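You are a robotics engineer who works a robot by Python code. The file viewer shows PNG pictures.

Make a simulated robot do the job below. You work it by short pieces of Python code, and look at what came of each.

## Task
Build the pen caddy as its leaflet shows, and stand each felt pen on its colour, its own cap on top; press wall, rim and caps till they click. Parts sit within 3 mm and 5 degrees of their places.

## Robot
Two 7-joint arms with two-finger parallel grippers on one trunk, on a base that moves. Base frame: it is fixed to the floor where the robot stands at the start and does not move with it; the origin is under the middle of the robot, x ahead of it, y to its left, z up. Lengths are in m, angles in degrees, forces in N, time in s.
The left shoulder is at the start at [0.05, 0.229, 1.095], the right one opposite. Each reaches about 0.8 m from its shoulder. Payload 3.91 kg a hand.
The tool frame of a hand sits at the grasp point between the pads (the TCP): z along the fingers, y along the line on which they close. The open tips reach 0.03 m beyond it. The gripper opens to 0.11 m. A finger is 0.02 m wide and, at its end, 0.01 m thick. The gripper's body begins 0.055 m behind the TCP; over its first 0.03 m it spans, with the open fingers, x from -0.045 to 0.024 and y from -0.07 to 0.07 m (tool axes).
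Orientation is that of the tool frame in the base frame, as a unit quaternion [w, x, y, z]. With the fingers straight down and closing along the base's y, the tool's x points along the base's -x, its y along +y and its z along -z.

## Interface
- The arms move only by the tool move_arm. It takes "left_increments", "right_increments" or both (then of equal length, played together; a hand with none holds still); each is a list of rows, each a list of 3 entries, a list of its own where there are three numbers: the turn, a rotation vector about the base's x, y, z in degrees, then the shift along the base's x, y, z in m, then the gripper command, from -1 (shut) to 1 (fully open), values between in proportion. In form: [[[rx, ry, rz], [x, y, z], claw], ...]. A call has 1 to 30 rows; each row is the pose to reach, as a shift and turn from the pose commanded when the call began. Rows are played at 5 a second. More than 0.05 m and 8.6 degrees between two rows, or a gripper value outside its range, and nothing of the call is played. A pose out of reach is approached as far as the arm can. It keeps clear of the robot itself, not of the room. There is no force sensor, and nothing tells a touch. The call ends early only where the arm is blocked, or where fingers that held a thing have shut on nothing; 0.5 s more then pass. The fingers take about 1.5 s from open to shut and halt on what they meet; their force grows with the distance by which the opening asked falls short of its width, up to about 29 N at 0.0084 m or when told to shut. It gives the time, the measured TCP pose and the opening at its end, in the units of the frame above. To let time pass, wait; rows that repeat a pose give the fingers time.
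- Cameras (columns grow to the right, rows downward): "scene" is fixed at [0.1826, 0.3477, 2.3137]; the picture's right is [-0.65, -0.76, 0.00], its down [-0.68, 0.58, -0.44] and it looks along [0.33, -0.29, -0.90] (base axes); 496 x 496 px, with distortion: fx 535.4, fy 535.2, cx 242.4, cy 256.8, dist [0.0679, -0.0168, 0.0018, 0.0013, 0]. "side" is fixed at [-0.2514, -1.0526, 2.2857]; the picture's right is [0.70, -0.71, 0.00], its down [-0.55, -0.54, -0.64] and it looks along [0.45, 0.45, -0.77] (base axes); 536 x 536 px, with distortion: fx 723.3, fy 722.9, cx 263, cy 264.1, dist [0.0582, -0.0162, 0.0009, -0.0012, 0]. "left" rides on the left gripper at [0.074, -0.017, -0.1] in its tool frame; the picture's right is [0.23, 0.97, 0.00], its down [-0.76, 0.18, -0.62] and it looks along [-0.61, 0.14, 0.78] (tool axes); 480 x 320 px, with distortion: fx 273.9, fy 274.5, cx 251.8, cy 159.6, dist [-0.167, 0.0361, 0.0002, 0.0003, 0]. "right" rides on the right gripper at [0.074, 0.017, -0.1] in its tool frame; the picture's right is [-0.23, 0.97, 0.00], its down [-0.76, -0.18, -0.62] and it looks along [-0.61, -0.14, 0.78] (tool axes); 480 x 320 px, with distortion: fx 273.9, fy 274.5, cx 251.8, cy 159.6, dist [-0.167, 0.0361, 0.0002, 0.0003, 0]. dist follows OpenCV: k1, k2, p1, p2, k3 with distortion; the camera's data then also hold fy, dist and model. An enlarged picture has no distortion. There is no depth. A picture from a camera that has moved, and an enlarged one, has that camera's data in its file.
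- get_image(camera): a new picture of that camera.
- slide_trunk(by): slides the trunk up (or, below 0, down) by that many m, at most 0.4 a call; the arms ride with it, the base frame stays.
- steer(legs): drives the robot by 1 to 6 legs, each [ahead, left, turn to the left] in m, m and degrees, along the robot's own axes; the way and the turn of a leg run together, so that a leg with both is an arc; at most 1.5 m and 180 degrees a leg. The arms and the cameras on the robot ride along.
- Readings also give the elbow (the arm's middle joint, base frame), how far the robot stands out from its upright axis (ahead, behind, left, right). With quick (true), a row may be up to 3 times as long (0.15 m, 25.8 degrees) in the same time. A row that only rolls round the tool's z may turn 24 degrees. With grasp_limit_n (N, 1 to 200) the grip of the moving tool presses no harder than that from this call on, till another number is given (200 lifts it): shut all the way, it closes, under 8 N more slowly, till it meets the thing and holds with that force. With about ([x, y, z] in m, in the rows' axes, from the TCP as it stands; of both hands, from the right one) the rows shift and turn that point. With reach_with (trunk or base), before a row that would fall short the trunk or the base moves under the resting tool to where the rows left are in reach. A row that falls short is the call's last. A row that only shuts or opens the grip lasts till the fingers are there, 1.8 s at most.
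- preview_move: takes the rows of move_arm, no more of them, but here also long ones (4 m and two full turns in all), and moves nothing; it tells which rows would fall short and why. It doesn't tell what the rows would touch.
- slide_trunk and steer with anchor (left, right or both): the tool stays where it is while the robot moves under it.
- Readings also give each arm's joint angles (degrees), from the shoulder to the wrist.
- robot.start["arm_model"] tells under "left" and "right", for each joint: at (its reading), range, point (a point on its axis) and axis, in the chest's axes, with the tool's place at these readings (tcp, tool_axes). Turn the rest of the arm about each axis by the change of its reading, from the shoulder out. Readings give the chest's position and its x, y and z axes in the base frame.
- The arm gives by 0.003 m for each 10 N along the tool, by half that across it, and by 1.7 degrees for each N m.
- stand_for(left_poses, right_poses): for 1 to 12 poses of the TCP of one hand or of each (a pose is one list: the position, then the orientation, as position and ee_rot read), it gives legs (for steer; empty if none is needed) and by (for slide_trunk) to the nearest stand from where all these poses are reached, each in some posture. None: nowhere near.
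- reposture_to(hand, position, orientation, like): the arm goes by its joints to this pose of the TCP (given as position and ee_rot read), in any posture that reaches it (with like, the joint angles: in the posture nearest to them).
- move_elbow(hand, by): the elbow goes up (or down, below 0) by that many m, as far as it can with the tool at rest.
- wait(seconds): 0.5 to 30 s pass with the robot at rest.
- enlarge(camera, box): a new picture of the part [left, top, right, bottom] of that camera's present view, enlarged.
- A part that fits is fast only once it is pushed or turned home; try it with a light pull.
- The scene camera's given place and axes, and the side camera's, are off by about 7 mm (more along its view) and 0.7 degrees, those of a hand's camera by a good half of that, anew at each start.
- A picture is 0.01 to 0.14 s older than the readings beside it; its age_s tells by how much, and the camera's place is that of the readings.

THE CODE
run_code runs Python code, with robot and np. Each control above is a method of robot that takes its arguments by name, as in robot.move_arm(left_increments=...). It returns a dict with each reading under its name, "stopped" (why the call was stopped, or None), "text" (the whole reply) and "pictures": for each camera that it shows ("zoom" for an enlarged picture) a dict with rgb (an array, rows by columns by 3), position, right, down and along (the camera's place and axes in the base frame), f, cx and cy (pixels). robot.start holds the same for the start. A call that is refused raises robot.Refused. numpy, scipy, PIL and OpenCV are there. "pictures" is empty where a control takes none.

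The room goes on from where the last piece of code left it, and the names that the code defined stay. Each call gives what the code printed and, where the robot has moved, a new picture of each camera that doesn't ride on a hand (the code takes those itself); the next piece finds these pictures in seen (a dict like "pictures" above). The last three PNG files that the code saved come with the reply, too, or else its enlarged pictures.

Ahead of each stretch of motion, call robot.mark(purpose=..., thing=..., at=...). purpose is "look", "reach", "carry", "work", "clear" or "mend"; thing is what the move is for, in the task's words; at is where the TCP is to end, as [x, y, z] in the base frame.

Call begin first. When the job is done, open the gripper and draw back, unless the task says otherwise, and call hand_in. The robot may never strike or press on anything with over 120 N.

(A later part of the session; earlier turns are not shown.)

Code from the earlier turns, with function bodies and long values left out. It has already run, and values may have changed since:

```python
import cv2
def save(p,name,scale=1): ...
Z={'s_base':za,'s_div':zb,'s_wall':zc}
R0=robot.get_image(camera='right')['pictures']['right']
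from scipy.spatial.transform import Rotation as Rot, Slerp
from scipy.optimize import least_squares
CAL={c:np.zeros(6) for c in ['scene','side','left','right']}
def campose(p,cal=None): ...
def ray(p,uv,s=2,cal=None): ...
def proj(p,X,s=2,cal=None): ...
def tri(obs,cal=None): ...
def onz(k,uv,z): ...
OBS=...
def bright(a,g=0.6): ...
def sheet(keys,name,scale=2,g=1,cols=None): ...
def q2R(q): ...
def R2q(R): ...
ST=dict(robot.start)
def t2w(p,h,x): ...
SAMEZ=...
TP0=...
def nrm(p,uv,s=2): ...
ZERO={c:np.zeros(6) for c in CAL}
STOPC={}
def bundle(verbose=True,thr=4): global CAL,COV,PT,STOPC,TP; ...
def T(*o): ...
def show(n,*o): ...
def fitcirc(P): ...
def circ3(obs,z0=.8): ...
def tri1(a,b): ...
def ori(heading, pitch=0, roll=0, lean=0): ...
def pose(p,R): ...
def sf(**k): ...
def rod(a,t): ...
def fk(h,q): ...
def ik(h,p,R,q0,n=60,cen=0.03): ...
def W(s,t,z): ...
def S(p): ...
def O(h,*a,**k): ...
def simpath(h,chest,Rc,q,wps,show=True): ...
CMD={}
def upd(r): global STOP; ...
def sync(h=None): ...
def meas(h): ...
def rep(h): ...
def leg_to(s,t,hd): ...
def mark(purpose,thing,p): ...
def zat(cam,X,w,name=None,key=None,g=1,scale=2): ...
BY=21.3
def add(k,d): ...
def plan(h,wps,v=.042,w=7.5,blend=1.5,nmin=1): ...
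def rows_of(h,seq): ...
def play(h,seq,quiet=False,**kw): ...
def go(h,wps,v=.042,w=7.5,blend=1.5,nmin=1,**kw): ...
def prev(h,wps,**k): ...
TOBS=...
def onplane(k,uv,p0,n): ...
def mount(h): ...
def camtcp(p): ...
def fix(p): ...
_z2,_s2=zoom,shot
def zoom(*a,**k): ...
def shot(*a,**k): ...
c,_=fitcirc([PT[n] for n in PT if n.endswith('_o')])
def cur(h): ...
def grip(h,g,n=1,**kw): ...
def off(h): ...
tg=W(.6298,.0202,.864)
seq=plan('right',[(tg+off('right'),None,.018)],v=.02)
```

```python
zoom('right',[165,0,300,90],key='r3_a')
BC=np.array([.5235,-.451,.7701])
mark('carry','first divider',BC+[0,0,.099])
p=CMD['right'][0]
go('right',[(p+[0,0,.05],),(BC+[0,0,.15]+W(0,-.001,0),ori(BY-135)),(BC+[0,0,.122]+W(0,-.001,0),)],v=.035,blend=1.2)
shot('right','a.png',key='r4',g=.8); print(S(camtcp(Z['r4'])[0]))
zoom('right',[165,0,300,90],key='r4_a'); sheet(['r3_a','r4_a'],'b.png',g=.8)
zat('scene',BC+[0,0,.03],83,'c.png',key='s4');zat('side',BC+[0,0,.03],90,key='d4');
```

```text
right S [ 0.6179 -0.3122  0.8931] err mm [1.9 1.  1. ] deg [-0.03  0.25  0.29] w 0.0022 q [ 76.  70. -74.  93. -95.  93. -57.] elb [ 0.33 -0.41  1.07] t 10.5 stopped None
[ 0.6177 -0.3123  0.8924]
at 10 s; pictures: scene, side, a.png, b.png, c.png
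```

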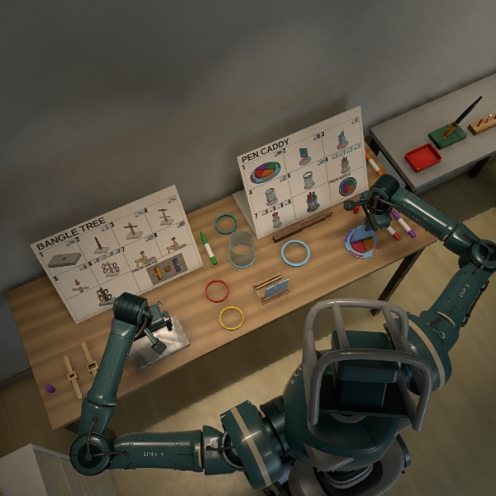

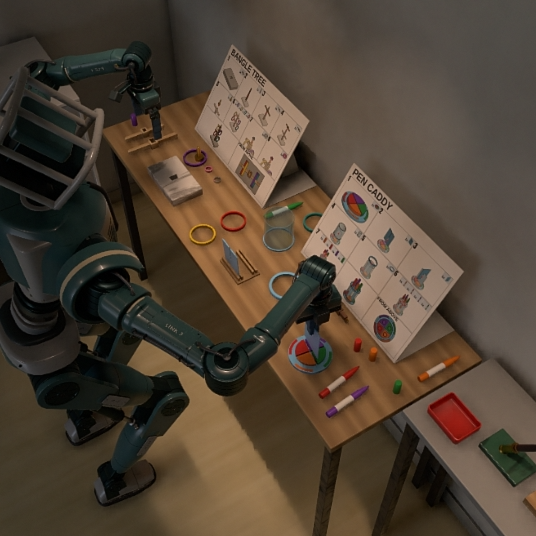

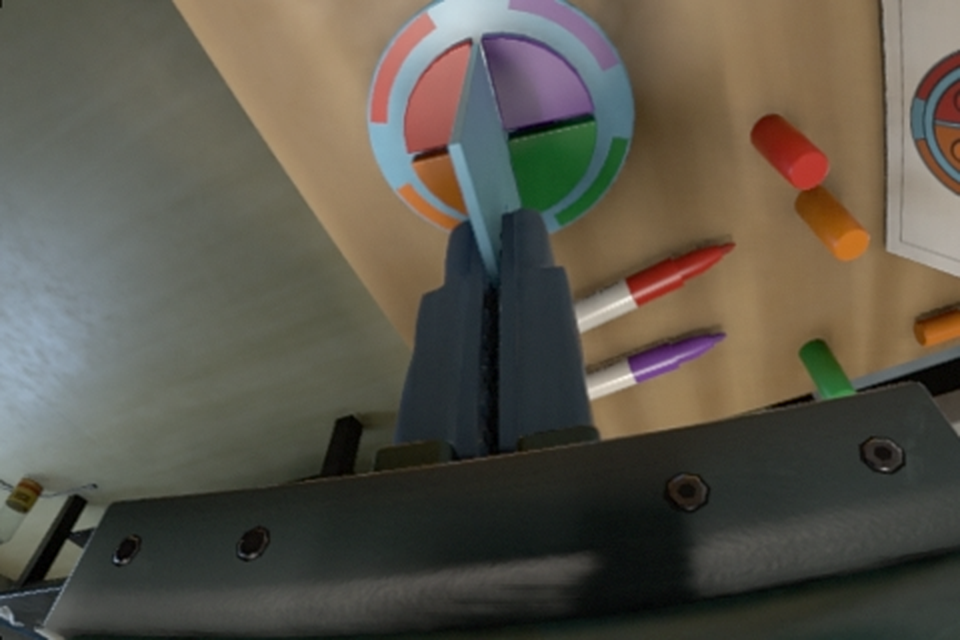

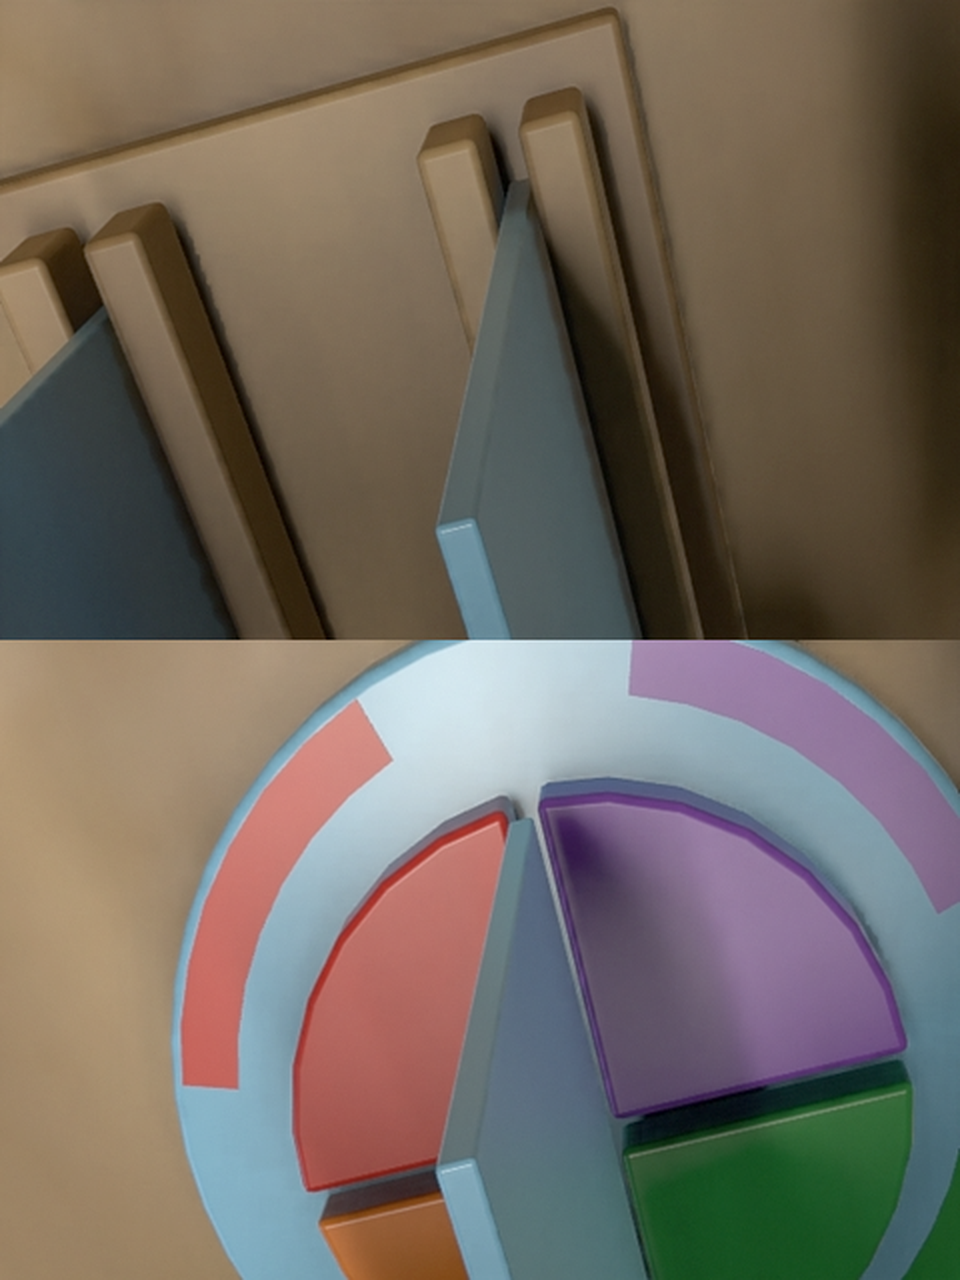

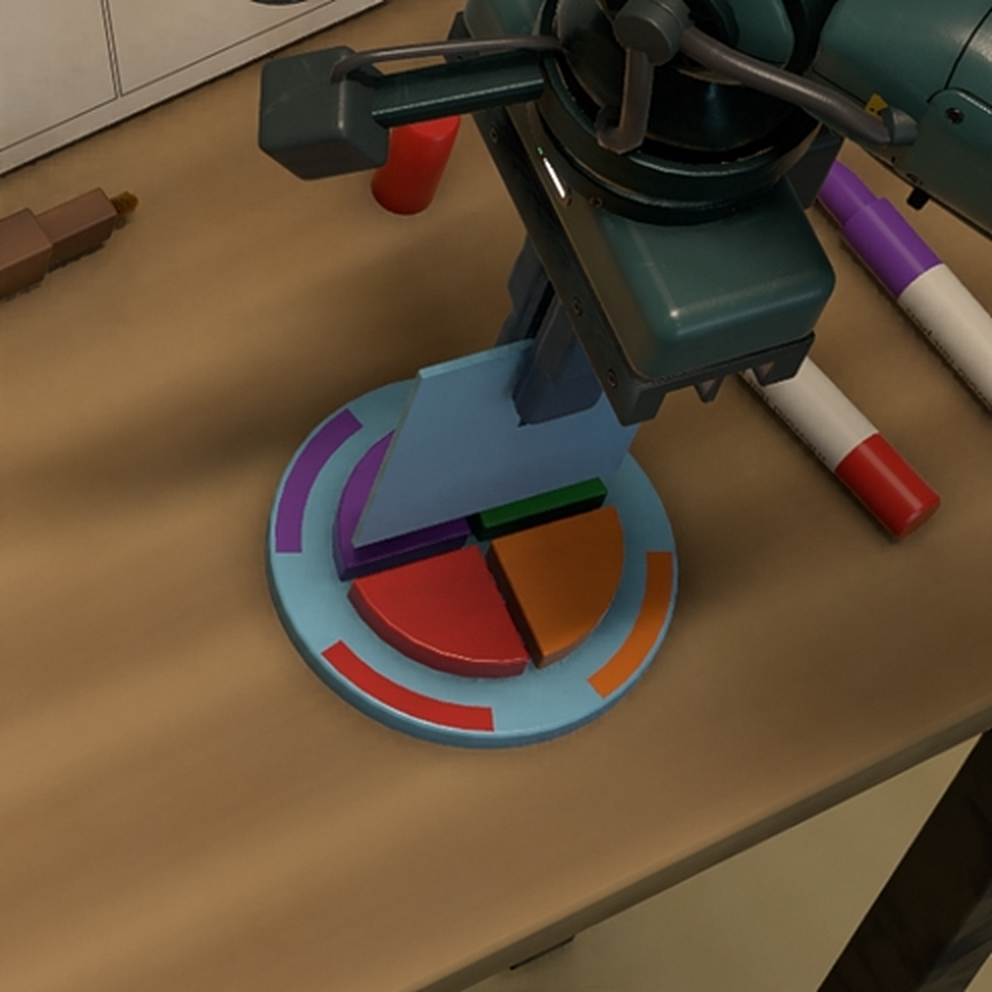

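```python
save(bright(Z['d4']['rgb'],.8),'a.png',2)
zoom('right',[180,40,315,130],key='r4_b'); zoom('right',[345,50,480,140],key='r4_c'); sheet(['r4_b','r4_c'],'b.png',g=.8)
```

```text
at 10 s; pictures: a.png, b.png
```

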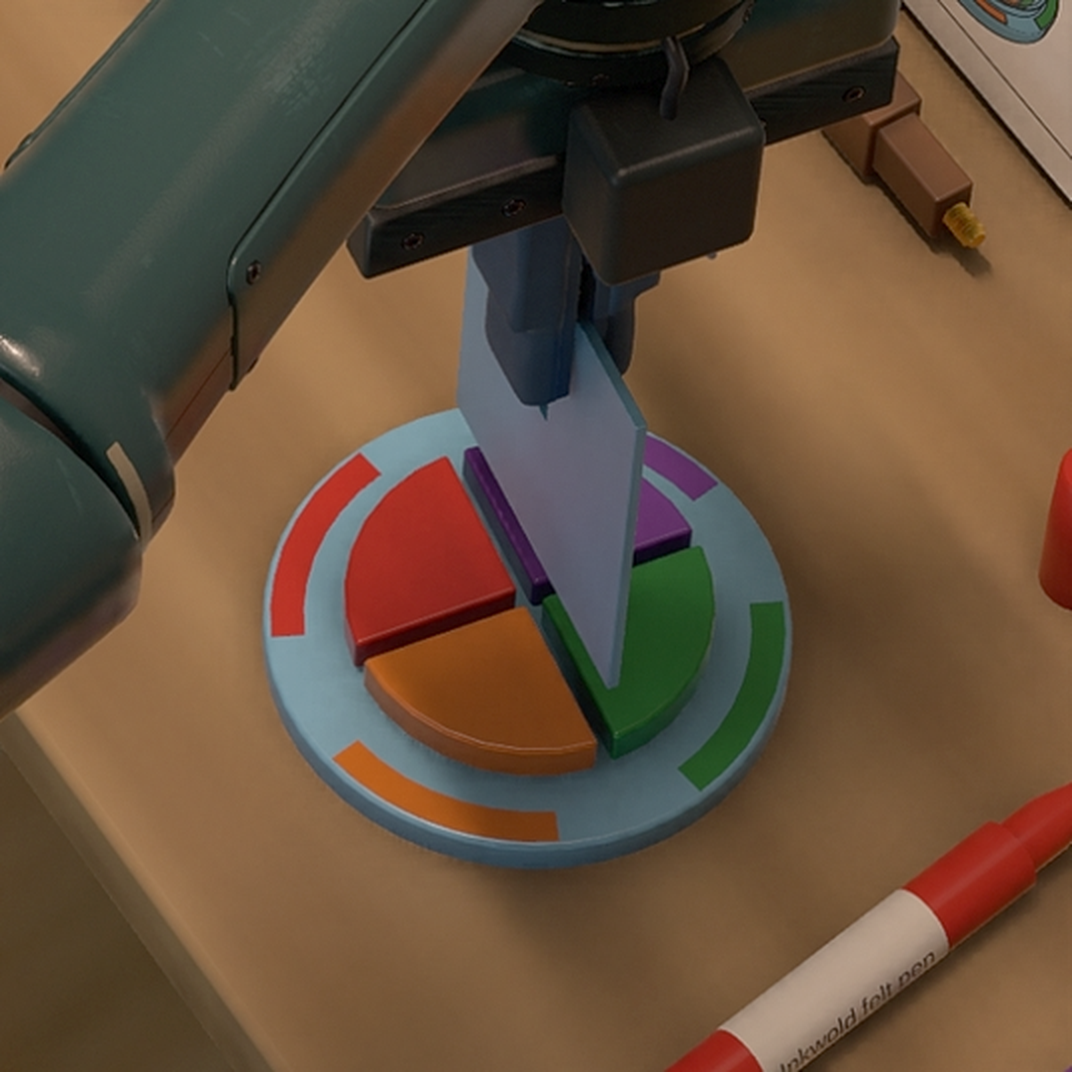

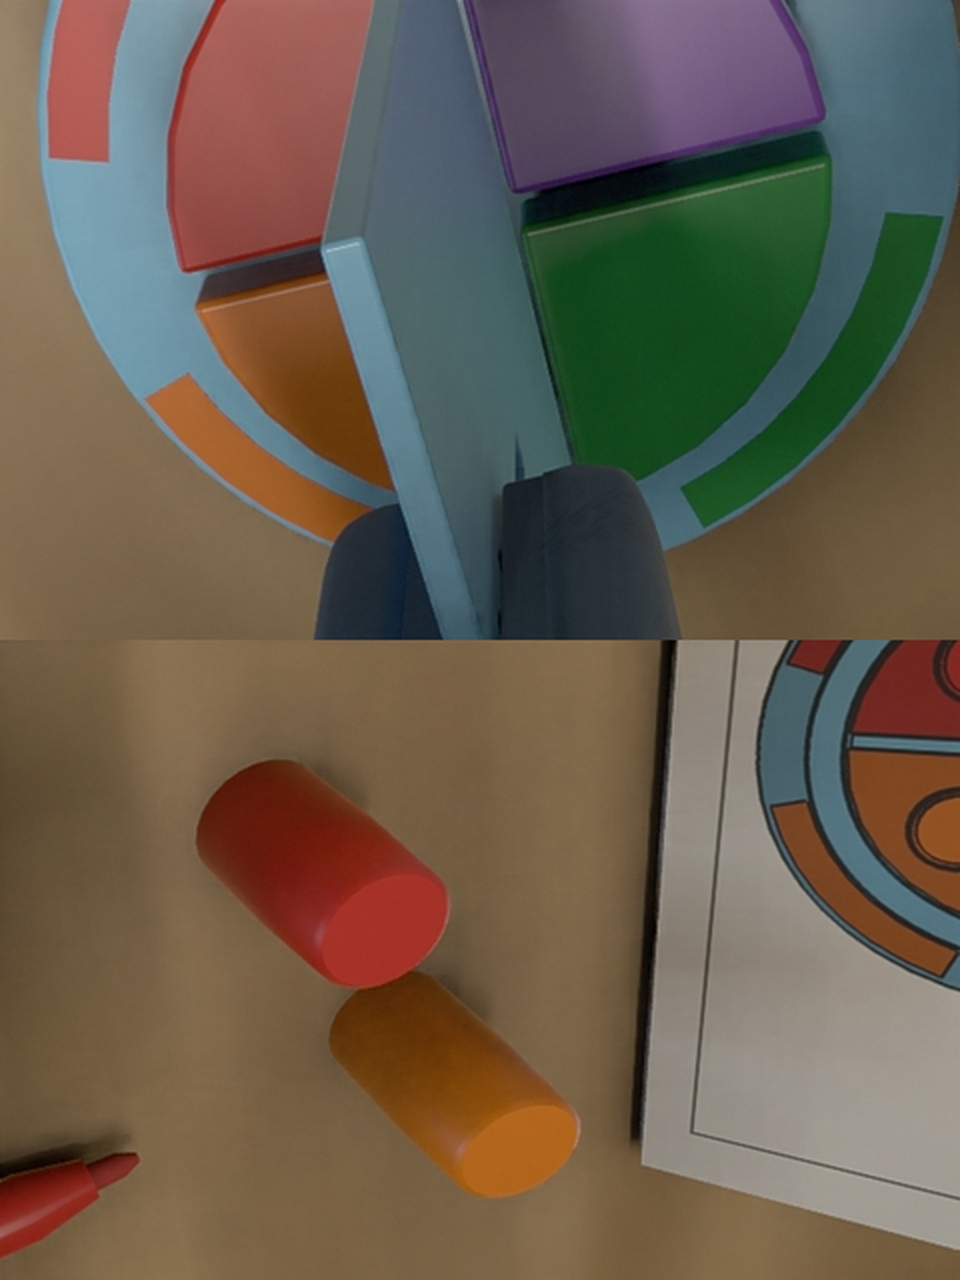

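```python
import inspect
SN=[.0007]*3+[.002]*3
def bundle(verbose=True,thr=4):
    global CAL,PT,TP,COV,STOPC
    cams=list(CAL); names=list(OBS); kinds=list(TP0)
    rows=[(k,uv,names.index(n),None) for n in names for k,uv in OBS[n]]+[(t[0],t[5],-1,t) for t in TOBS]
    stops=sorted({(Z[r[0]]['cam'],Z[r[0]]['stop']) for r in rows if Z[r[0]]['cam'] in('left','right')})
    O_=np.array([campose(Z[r[0]],ZERO)[0] for r in rows]); RR=np.array([campose(Z[r[0]],ZERO)[1] for r in rows])
    ci=np.array([cams.index(Z[r[0]]['cam']) for r in rows]); N=np.array([nrm(Z[r[0]],r[1]) for r in rows]); F=np.array([2*Z[r[0]]['f'] for r in rows])
    si=np.array([stops.index((Z[r[0]]['cam'],Z[r[0]]['stop'])) if (Z[r[0]]['cam'] in('left','right') and r[3] is None) else -1 for r in rows])
    pi=np.array([r[2] for r in rows]); nf=(pi>=0).sum()
    sig=np.array([(1.5 if Z[r[0]]['cam'] in('scene','side') else 2.5)*(1 if r[3] is None else 1.6) for r in rows])
    tP=np.array([Z[t[0]][t[1]+'_position'] for t in TOBS]); tR=np.array([q2R(Z[t[0]][t[1]+'_ee_rot']) for t in TOBS])
    tk=np.array([kinds.index(t[2]) for t in TOBS]); tS=np.array([[t[3],t[4],1] for t in TOBS]); tW=np.array([[0,Z[t[0]][t[1]+'_gripper_width']/2,0] for t in TOBS])
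    x0=np.concatenate([np.concatenate([CAL[c] for c in cams])]+[TP0[k][0] for k in kinds]+[np.zeros(6*len(stops))]+[tri(OBS[n])[0] for n in names])
    o1=24+3*len(kinds); o2=o1+6*len(stops)
    G=[np.array([names.index(n) for n in g]) for g in SAMEZ]
    ps=np.concatenate([[.005,.005,.008,.012,.012,.012] if c in('scene','side') else [.003,.003,.004,.007,.007,.007] for c in cams]+[TP0[k][1] for k in kinds]+[SN]*len(stops))
    p0=np.concatenate([np.zeros(24)]+[TP0[k][0] for k in kinds]+[np.zeros(6*len(stops))])
    Wt=np.ones(len(rows))
    def err(x):
        c=x[:24].reshape(4,6); tp=x[24:o1].reshape(-1,3); P=x[o2:].reshape(-1,3); sc=np.vstack([x[o1:o2].reshape(-1,6),np.zeros(6)])
        X=np.vstack([P[pi[:nf]],tP+np.einsum('nij,nj->ni',tR,(tp[tk]+tW)*tS)])
        cc=c[ci]+sc[si]
        q=np.einsum('ni,nij->nj',X-O_,RR)-cc[:,:3]; q=Rot.from_rotvec(cc[:,3:]).apply(q,inverse=True)
        return (q[:,:2]/q[:,2:]-N)*F[:,None],P
    def f(x):
        e,P=err(x)
        return np.concatenate([(e*(Wt/sig)[:,None]).ravel(),(x[:o2]-p0)/ps]+[(P[g,2]-P[g,2].mean())/.0004 for g in G])
    x=x0
    for it in range(8):
        r=f(x); J=np.array([(f(x+1e-6*np.eye(1,len(x),i)[0])-r)/1e-6 for i in range(len(x))]).T
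        x=x-np.linalg.lstsq(J,r,rcond=None)[0]
        if it>=2: Wt=1/np.sqrt(np.maximum(1,np.linalg.norm(err(x)[0],axis=1)/sig/1.5))
    COV=np.sqrt(np.diag(np.linalg.inv(J.T@J)))
    CAL={c:x[6*i:6*i+6] for i,c in enumerate(cams)}; TP={k:x[24+3*i:27+3*i] for i,k in enumerate(kinds)}
    STOPC.update({s:x[o1+6*i:o1+6*i+6] for i,s in enumerate(stops)})
    e,P=err(x); PT=dict(zip(names,P))
    if verbose:
        for r,ee in zip(rows,e):
            if np.abs(ee).max()>thr: print('  res',names[r[2]] if r[3] is None else r[3][2:5],r[0],ee.round(1))
        for i,c in enumerate(cams): print(c,(CAL[c][:3]*1000).round(1),np.degrees(CAL[c][3:]).round(2),'+-',(COV[6*i:6*i+3]*1000).round(1),np.degrees(COV[6*i+3:6*i+6]).round(2))
        print(TP['pad'],'cost',(f(x)**2).sum().round(),'pt sd',COV[o2:o2+3])
def campose(p,cal=None):
    c=(cal or CAL)[p['cam']]
    if cal is None: c=c+STOPC.get((p['cam'],p.get('stop')),0)
    R=np.array([p['right'],p['down'],p['along']],float).T
    u,_,vt=np.linalg.svd(R); R=u@vt
    return np.array(p['position'])+R@c[:3], R@Rot.from_rotvec(c[3:]).as_matrix()
def vtcp(p):
    # TCP from the corrected camera pose
    o,Rc=campose(p); m,Rm=mount(p['cam']); c=CAL[p['cam']]; m=m+Rm@c[:3]; Rm=Rm@Rot.from_rotvec(c[3:]).as_matrix(); R=Rc@Rm.T; return o-R@m,R
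add('r4_a',{'rp_o':(358,58),'rp_i':(393,120),'pr_i':(629,54),'ro_o':(183,444),'ro_i':(238,449),'pg_i':(938,274)})
add('r4_b',{'or_o':(145,399),'or_i':(189,373),'gp_o':(942,217),'go_o':(704,527),'go_i':(681,489)})
add('r4_c',{'rcap':(386,290),'ocap':(519,510),'leafR':(642,524),'rtip':(138,520)})
OBS['d1BL']=[('s4',(357,547)),('d4',(458,406)),('r4_a',(511,182))]
OBS['d1BR']=[('s4',(614,472)),('d4',(610,689))]
OBS['d1TL']=[('s4',(423,378)),('r4_a',(437,525))]
bundle()
ANG={'pg':-27.7,'pr':27.7,'rp':62.3,'ro':117.7,'or':152.3,'og':207.7,'go':242.3,'gp':297.7}
def basefromPT():
    global BC,BY
    ns=[n for n in PT if n.endswith('_o')]; c=np.mean([PT[n] for n in ns],0)
    BC=c; BY=np.mean([(np.degrees(np.arctan2(*(PT[n]-c)[1::-1]))-ANG[n[:2]]+180)%360-180 for n in ns]); print('base',BC,BY)
basefromPT()
def RB(): return Rot.from_euler('z',BY-45,degrees=True).as_matrix()
def Bl(X): return (RB().T@(np.asarray(X)-BC)*1000).round(2)
def Bw(u,v,z): return BC+RB()@np.array([u,v,z])/1000
for n in ['d1BL','d1BR','d1TL']: print(n,Bl(PT[n]))
x,R=vtcp(Z['r4_a']); print('tcp',Bl(x),'cmd',Bl(CMD['right'][0]),np.degrees(Rot.from_matrix(RB().T@R@CMD['right'][1].T@RB()).as_rotvec()))
print('other face',Bl(onplane('r4_a',(533,178),PT['d1BL'],[0,0,1])),Bl(onplane('r4_b',(571,462),PT['d1BL'],[0,0,1])))
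for k,uv in [('r4_a',(539,162)),('r4_a',(615,475)),('r4_a',(509,176)),('r4_b',(524,234)),('r4_b',(579,462))]: print(Bl(onz(k,uv,BC[2]+.0093)))
```

```text
code28:35: RuntimeWarning: invalid value encountered in sqrt
  COV=np.sqrt(np.diag(np.linalg.inv(J.T@J)))
scene [-6.7  1.1  2.8] [-0.82  0.3   0.48] +- [1.6 1.9 1.9] [0.07 0.06 0.03]
side [-0.5  0.2 -1.8] [ 0.04 -0.02  0.04] +- [1.6 2.3 2.1] [0.07 0.05 0.04]
left [-4.3  1.9 -0.8] [0.29 0.52 0.12] +- [0.5 1.3 1.6] [0.17 0.16 0.11]
right [ 0.9 -1.2  2. ] [-0.18 -0.32  0.26] +- [0.3 1.2 1.6] [0.11 0.1  0.07]
[0.0096 0.0007 0.0274] cost 78.0 pt sd [0.0005 0.0005 0.0021]
base [ 0.5232 -0.4509  0.7703] 21.3342956194867
d1BL [ 0.22 39.27 24.89]
d1BR [  1.07 -35.37  24.46]
d1TL [  0.64  39.62 119.04]
tcp [  1.97   0.63 121.76] cmd [  0.46  -0.95 121.85] [-0.1093  0.2718  0.2461]
other face [ 2.35 39.35 24.89] [  2.78 -24.52  24.89]
[ 1.96 37.92  9.3 ]
[2.14 2.55 9.3 ]
[-1.62 37.35  9.3 ]
[ 2.24 -2.72  9.3 ]
[  2.35 -32.68   9.3 ]
at 10 s; pictures: none, as the robot has not moved
```

```python
def dB(u,v,z): return RB()@np.array([u,v,z])/1000
def rB(a,b,c): return Rot.from_rotvec(RB()@np.radians([a,b,c])).as_matrix()
p,R,_=CMD['right']
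go('right',[(p+dB(-1.45,-1.95,-12.7),rB(0,0,-.25)@R)],nmin=2)
zoom('right',[165,0,300,90],key='r5_a');zoom('right',[180,40,315,130],key='r5_b'); sheet(['r5_a','r5_b'],'a.png',g=.8)
zat('side',BC+[0,0,.03],90,'b.png',key='d5',g=.8);
```

```text
right S [ 0.6153 -0.3147  0.8807] err mm [1.  0.4 1.3] deg [-0.03  0.25 -0.04] w 0.0022 q [ 74.  70. -75.  94. -95.  91. -57.] elb [ 0.33 -0.42  1.07] t 11.3 stopped None
at 11 s; pictures: scene, side, a.png, b.png
```

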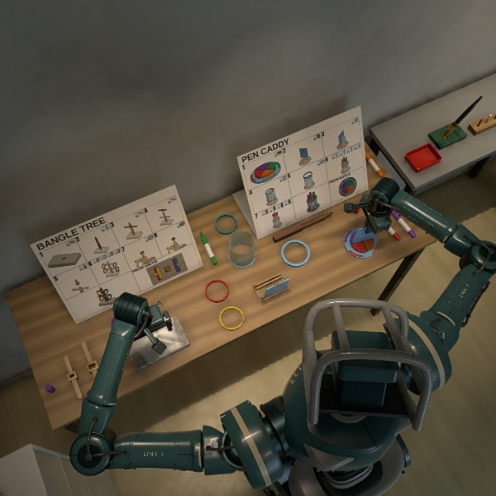

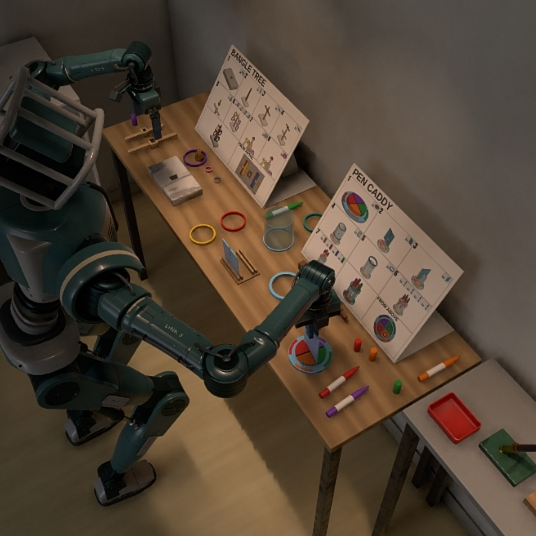

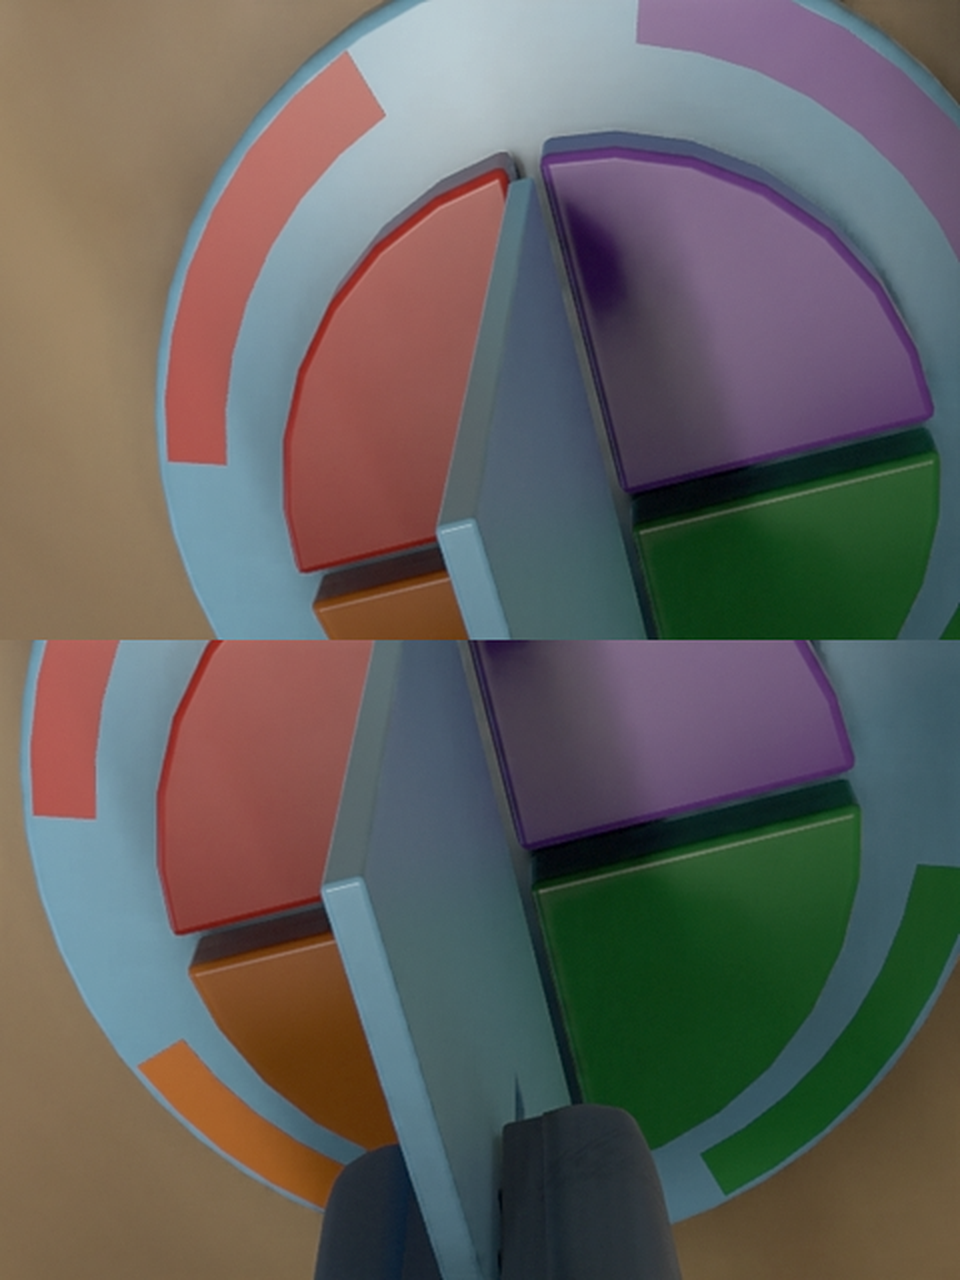

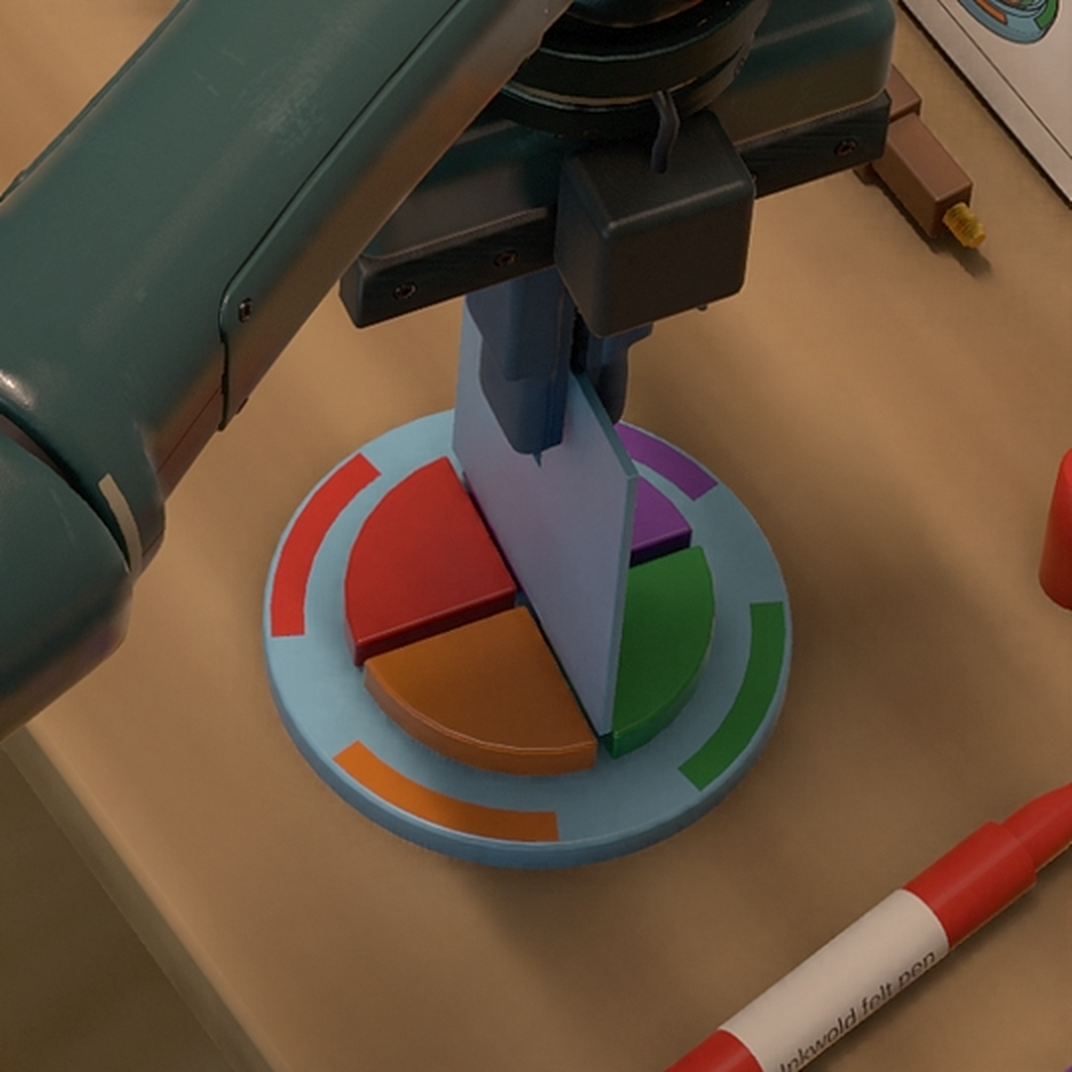

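```python
from scipy.ndimage import map_coordinates, gaussian_filter
def samp(img,uv):
    return np.stack([map_coordinates(img[...,c],[uv[...,1],uv[...,0]],order=1,mode='nearest') for c in range(img.shape[-1])],-1)
def arcmodel():
    P=[];N=[];C=[]
    for ci,a0 in enumerate([45,135,225,315]):
        for a in np.radians(np.linspace(a0-24,a0+24,13)):
            e=np.array([np.cos(a),np.sin(a),0]); P.append(46.5*e);N.append(-e);C.append(ci)
        for sg in(-1,1):
            a=np.radians(a0+sg*27.7); e=np.array([np.cos(a),np.sin(a),0]); t=np.array([-e[1],e[0],0])*sg
            for r in np.linspace(47.8,52,6): P.append(r*e);N.append(t);C.append(ci)
    return np.array(P)/1000,np.array(N),np.array(C)
ARC=arcmodel(); HUE=[280,2,25,125]
def hsv(rgb):
    return cv2.cvtColor((np.asarray(rgb,np.float32)/255).reshape(-1,1,3),cv2.COLOR_RGB2HSV).reshape(np.shape(rgb))
def hd(a,b): return np.abs((a-b+180)%360-180)
def arcedges(p,X,Nw,rng):
    img=gaussian_filter(p['rgb'].astype(float),(.7,.7,0)); H,Wd=img.shape[:2]
    uv=proj(p,X,1); n=proj(p,X+Nw*1e-3,1)-uv; t=proj(p,X+np.cross([0,0,1],Nw)*1e-3,1)-uv
    t/=np.linalg.norm(t,axis=1)[:,None]; n=n-t*(n*t).sum(1)[:,None]; n/=np.linalg.norm(n,axis=1)[:,None]
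    d=np.arange(-rng-3,rng+3.01,.25); pr=samp(img,uv[:,None]+d[None,:,None]*n[:,None]); hv=hsv(pr)
    gr=np.linalg.norm(np.gradient(pr,axis=1),axis=2); k=10
    ok=(hd(hv[:,:-2*k,0],np.array(HUE)[ARC[2]][:,None])<18)&(hv[:,:-2*k,1]>.15)&(hd(hv[:,2*k:,0],198)<28)
    sc=gr[:,k:-k]*ok; j=sc.argmax(1); m=uv+d[k:-k][j][:,None]*n
    good=(sc.max(1)>1.5)&(m[:,0]>4)&(m[:,0]<Wd-4)&(m[:,1]>4)&(m[:,1]<H-4)
    return np.where(good)[0],m[good],n[good]
def reloc(keys,extra=[],verbose=True):
    ps=[Z[k] for k in keys]; key=(ps[0]['cam'],ps[0]['stop']); X=BC+ARC[0]@RB().T; Nw=ARC[1]@RB().T; STOPC[key]=np.zeros(6)
    for rng in(14,6,3):
        E=[arcedges(p,X,Nw,rng) for p in ps]
        def f(c):
            STOPC[key]=c
            return np.concatenate([((proj(p,X[i],1)-m)*n).sum(1)/.7 for p,(i,m,n) in zip(ps,E)]+[(proj(Z[k],P)-uv)/2.5 for k,P,uv in extra]+[c/SN])
        s=least_squares(f,STOPC[key],loss='soft_l1',x_scale=.001); r=f(s.x)
    if verbose: print('reloc n',len(r)-6,'med px',np.median(np.abs(r[:-6])).round(2)*.7,(s.x[:3]*1000).round(2),np.degrees(s.x[3:]).round(2))
    return vtcp(ps[0])
def fitbase(keys,dz=False,apply=False,rngs=(14,6,3)):
    global BC,BY
    ps=[Z[k] for k in keys]; x=np.zeros(4)
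    def mod(x):
        R=Rot.from_euler('z',x[2]*20).as_matrix()@RB(); return BC+[x[0],x[1],x[3]*dz]+ARC[0]@R.T,ARC[1]@R.T
    for rng in rngs:
        E=[arcedges(p,*mod(x),rng) for p in ps]
        f=lambda x: np.concatenate([((proj(p,mod(x)[0][i],1)-m)*n).sum(1)/.5 for p,(i,m,n) in zip(ps,E)]+[x/.02])
        x=least_squares(f,x,loss='soft_l1',x_scale=.001).x
    print('base shift (u,v,z) mm',(RB().T@[x[0],x[1],x[3]]*1000).round(2),'yaw',np.degrees(x[2]*20).round(2),'n',[len(e[0]) for e in E],'med px',np.median(np.abs(f(x))).round(2)*.5)
    if apply: BC=BC+[x[0],x[1],0]; BY+=np.degrees(x[2]*20)
    return x
x4,R4=vtcp(Z['r4_a']); H1={n:R4.T@(PT[n]-x4) for n in ['d1BL','d1BR','d1TL']}; print(H1)
x,R=reloc(['r4_a','r4_b']); print([Bl(x+R@v) for v in H1.values()])
x,R=reloc(['r5_a','r5_b']); print([Bl(x+R@v) for v in H1.values()])
fitbase(['s_base','d_base'],dz=True); fitbase(['d5'])
```

```text
{'d1BL': array([ 0.0388, -0.0011,  0.0968]), 'd1BR': array([-0.0358, -0.0006,  0.0974]), 'd1TL': array([ 0.039 , -0.0012,  0.0027])}
reloc n 99 med px 0.27299999999999996 [-0.02 -0.01 -0.91] [0.   0.03 0.17]
[array([ 0.47, 39.61, 25.92]), array([  1.11, -35.04,  25.6 ]), array([  0.69,  40.1 , 120.07])]
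reloc n 90 med px 0.287 [-0.82 -1.36 -1.18] [ 0.07 -0.06  0.25]
[array([-1.01, 37.13, 13.31]), array([ -1.03, -37.52,  12.91]), array([ -0.93,  37.51, 107.46])]
base shift (u,v,z) mm [ 0.04  0.18 -0.12] yaw 0.03 n [100, 100] med px 0.25
base shift (u,v,z) mm [-0.03  0.2   0.  ] yaw 0.02 n [87] med px 0.25
at 11 s; pictures: none, as the robot has not moved
```

```python
p,R,_=CMD['right']
go('right',[(p+dB(0,.2,-13.2),)],nmin=4)
zoom('right',[165,0,300,90],key='r6_a');zoom('right',[180,40,315,130],key='r6_b'); sheet(['r6_a','r6_b'],'a.png',g=.8)
zat('side',BC+[0,0,.03],90,'b.png',key='d6',g=.8)
x,R=reloc(['r6_a','r6_b']); print([Bl(x+R@v) for v in H1.values()]); fitbase(['d6']);
```

```text
right S [ 0.6166 -0.3155  0.8671] err mm [ 2.  -0.9  0.9] deg [-0.03  0.25 -0.04] w 0.0022 q [ 73.  70. -75.  93. -96.  89. -57.] elb [ 0.33 -0.41  1.07] t 12.3 stopped None
reloc n 87 med px 0.294 [-0.21 -0.57 -2.51] [0.01 0.06 0.11]
[array([-0.98, 37.38,  0.31]), array([ -0.75, -37.27,  -0.25]), array([-0.73, 37.56, 94.46])]
base shift (u,v,z) mm [-0.24  0.15  0.  ] yaw -0.15 n [87] med px 0.265
at 12 s; pictures: scene, side, a.png, b.png
```

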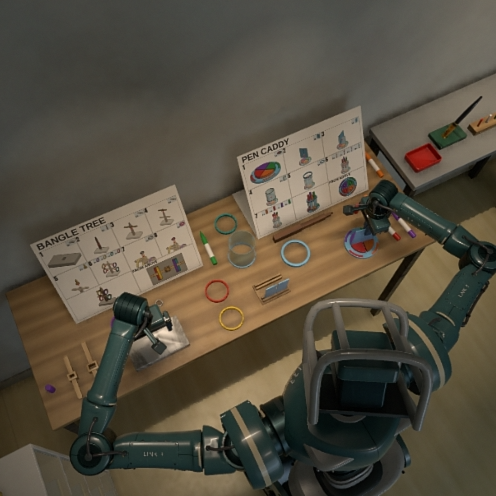

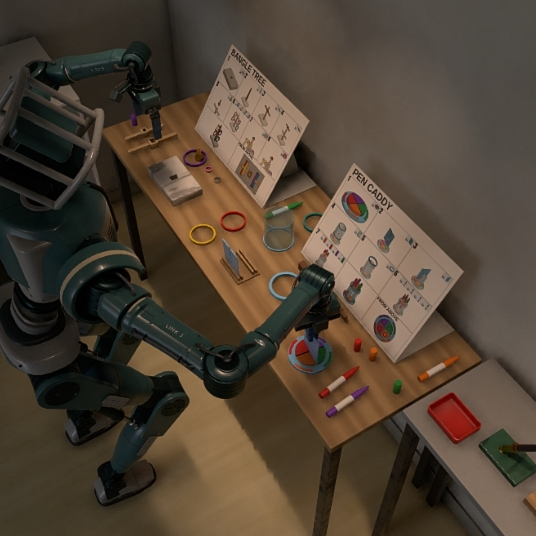

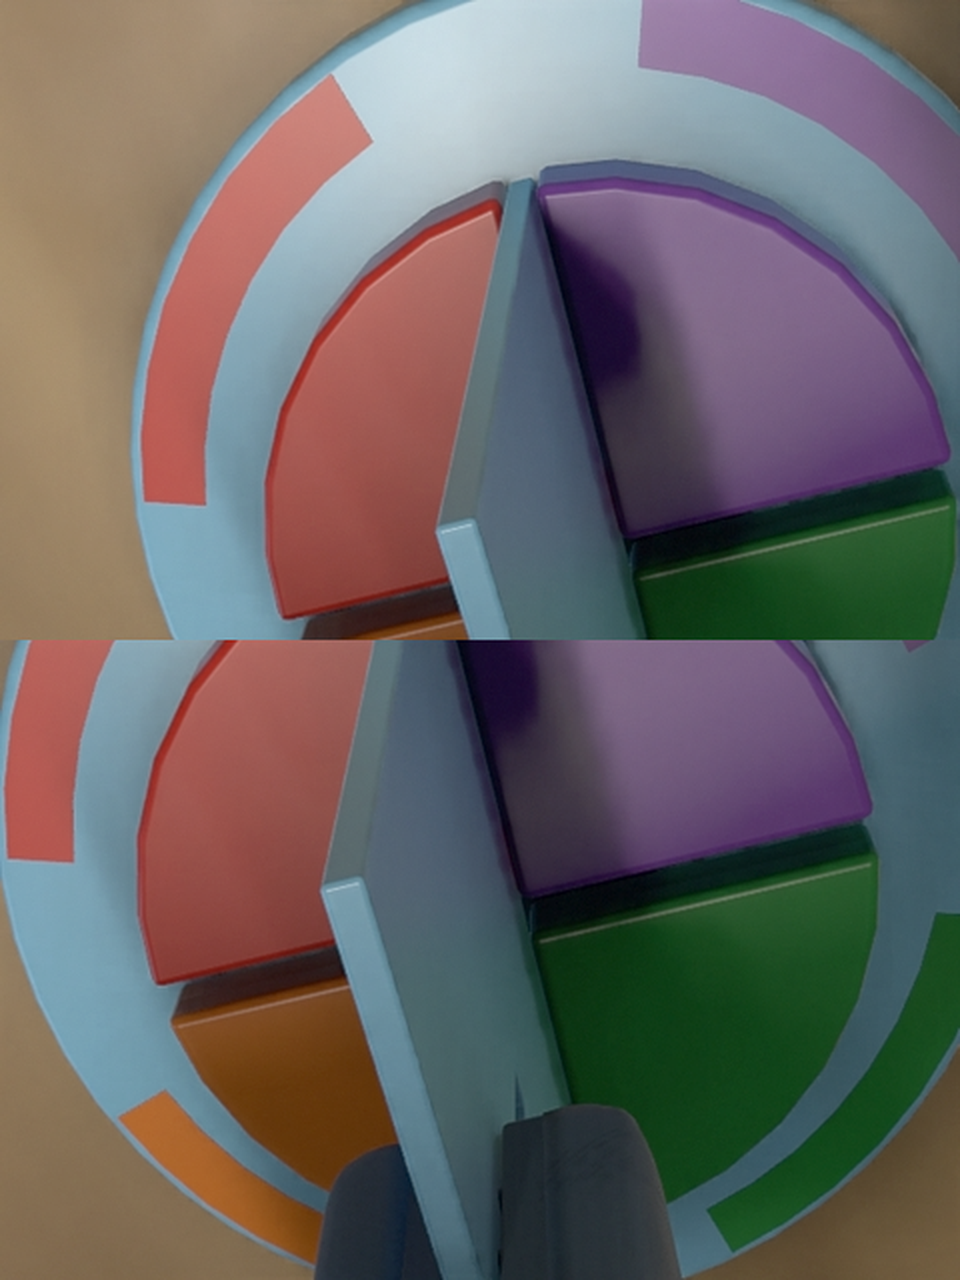

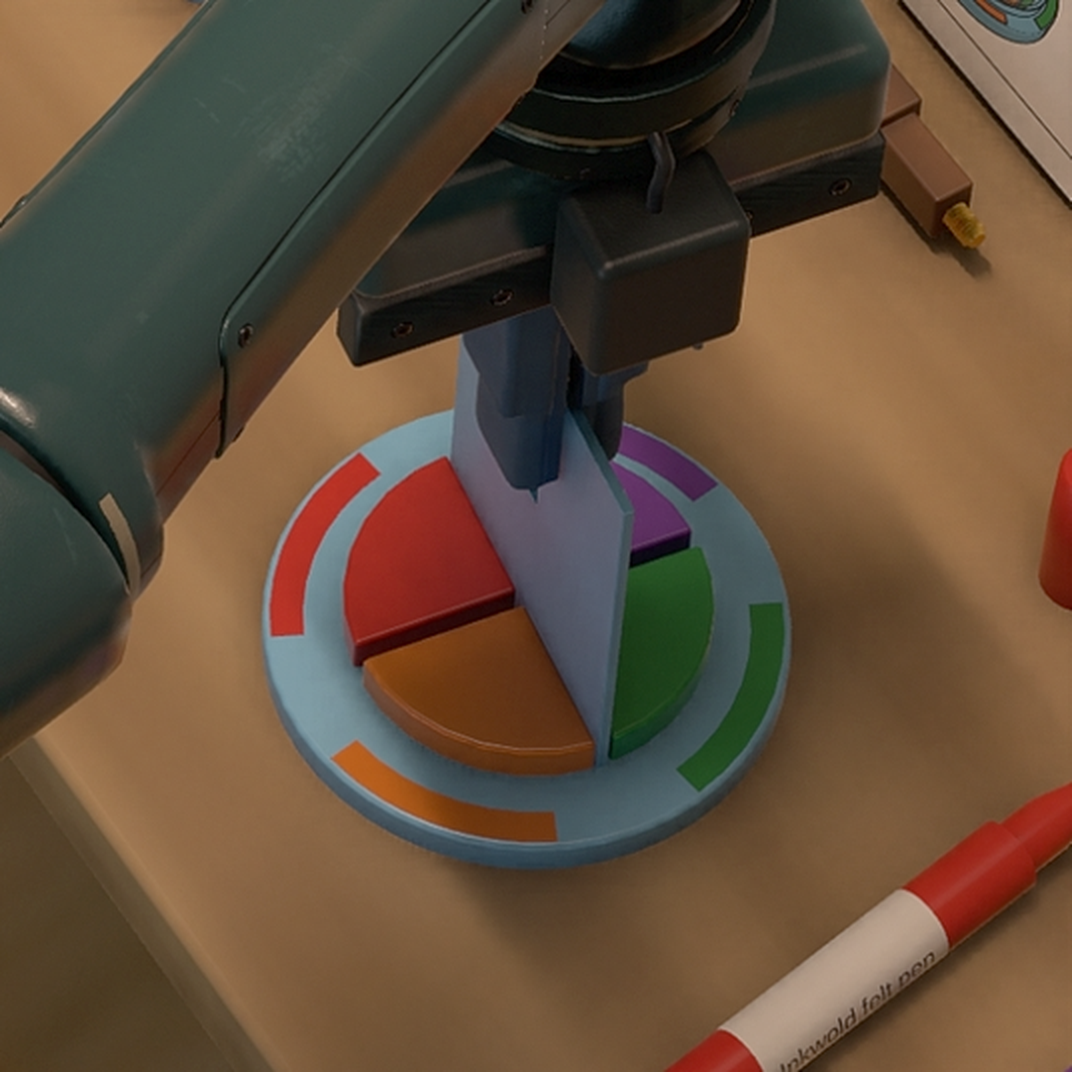

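```python
p,R,_=CMD['right']
wps=[(p+[0,0,.065],None,.025),(W(.583,-.06,.925),O(90,80,180),.03),(W(.5825,-.023,.885),O(90,90,180))]
q=simpath('right',np.array(ST['chest position']),np.array(ST['chest axes']).T,ST['right_joint angles'],[('a',wps[0][0],R)]+[('b',w[0],w[1]) for w in wps[1:]]+[('c',W(.5825,-.023,.827),wps[-1][1])])
prev('right',wps)
mark('clear','first divider',wps[0][0])
grip('right',.02)
mark('reach','second divider',W(.5825,-.023,.827))
go('right',wps,v=.035,blend=1.2)
shot('right','a.png',key='r7',g=.8)
zat('side',BC+[0,0,.04],90,'b.png',key='d7',g=.8); zat('scene',BC+[0,0,.04],83,'c.png',key='s7',g=.8);
```

```text
a          [ 81.  70. -74.  94. -93.  98. -57.] err 0.000 worst 0.000 elbow [ 0.33 -0.41  1.08]
b          [ 50.  65. -65. 102. -25.  54. -93.] err 0.000 worst 0.000 elbow [ 0.33 -0.4   1.01]
b          [  40.   56.  -63.   96.  -19.   54. -105.] err 0.000 worst 0.000 elbow [ 0.34 -0.38  0.96]
c          [  35.   51.  -63.   88.  -20.   58. -112.] err 0.000 worst 0.000 elbow [ 0.34 -0.36  0.93]
16 rows: every row is in reach
right S [ 0.6157 -0.3155  0.8655] err mm [ 1.1 -0.7 -0.7] deg [ 0.03  0.16 -0.04] w 0.0202 q [ 73.  70. -76.  93. -96.  89. -57.] elb [ 0.33 -0.41  1.07] t 12.9 stopped None
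right S [ 0.5825 -0.0238  0.8862] err mm [-0.2 -0.8  1.2] deg [-0.06 -0.05 -0.11] w 0.0313 q [  41.   56.  -63.   96.  -19.   54. -105.] elb [ 0.34 -0.38  0.96] t 16.6 stopped None
at 17 s; pictures: scene, side, a.png, b.png, c.png
```

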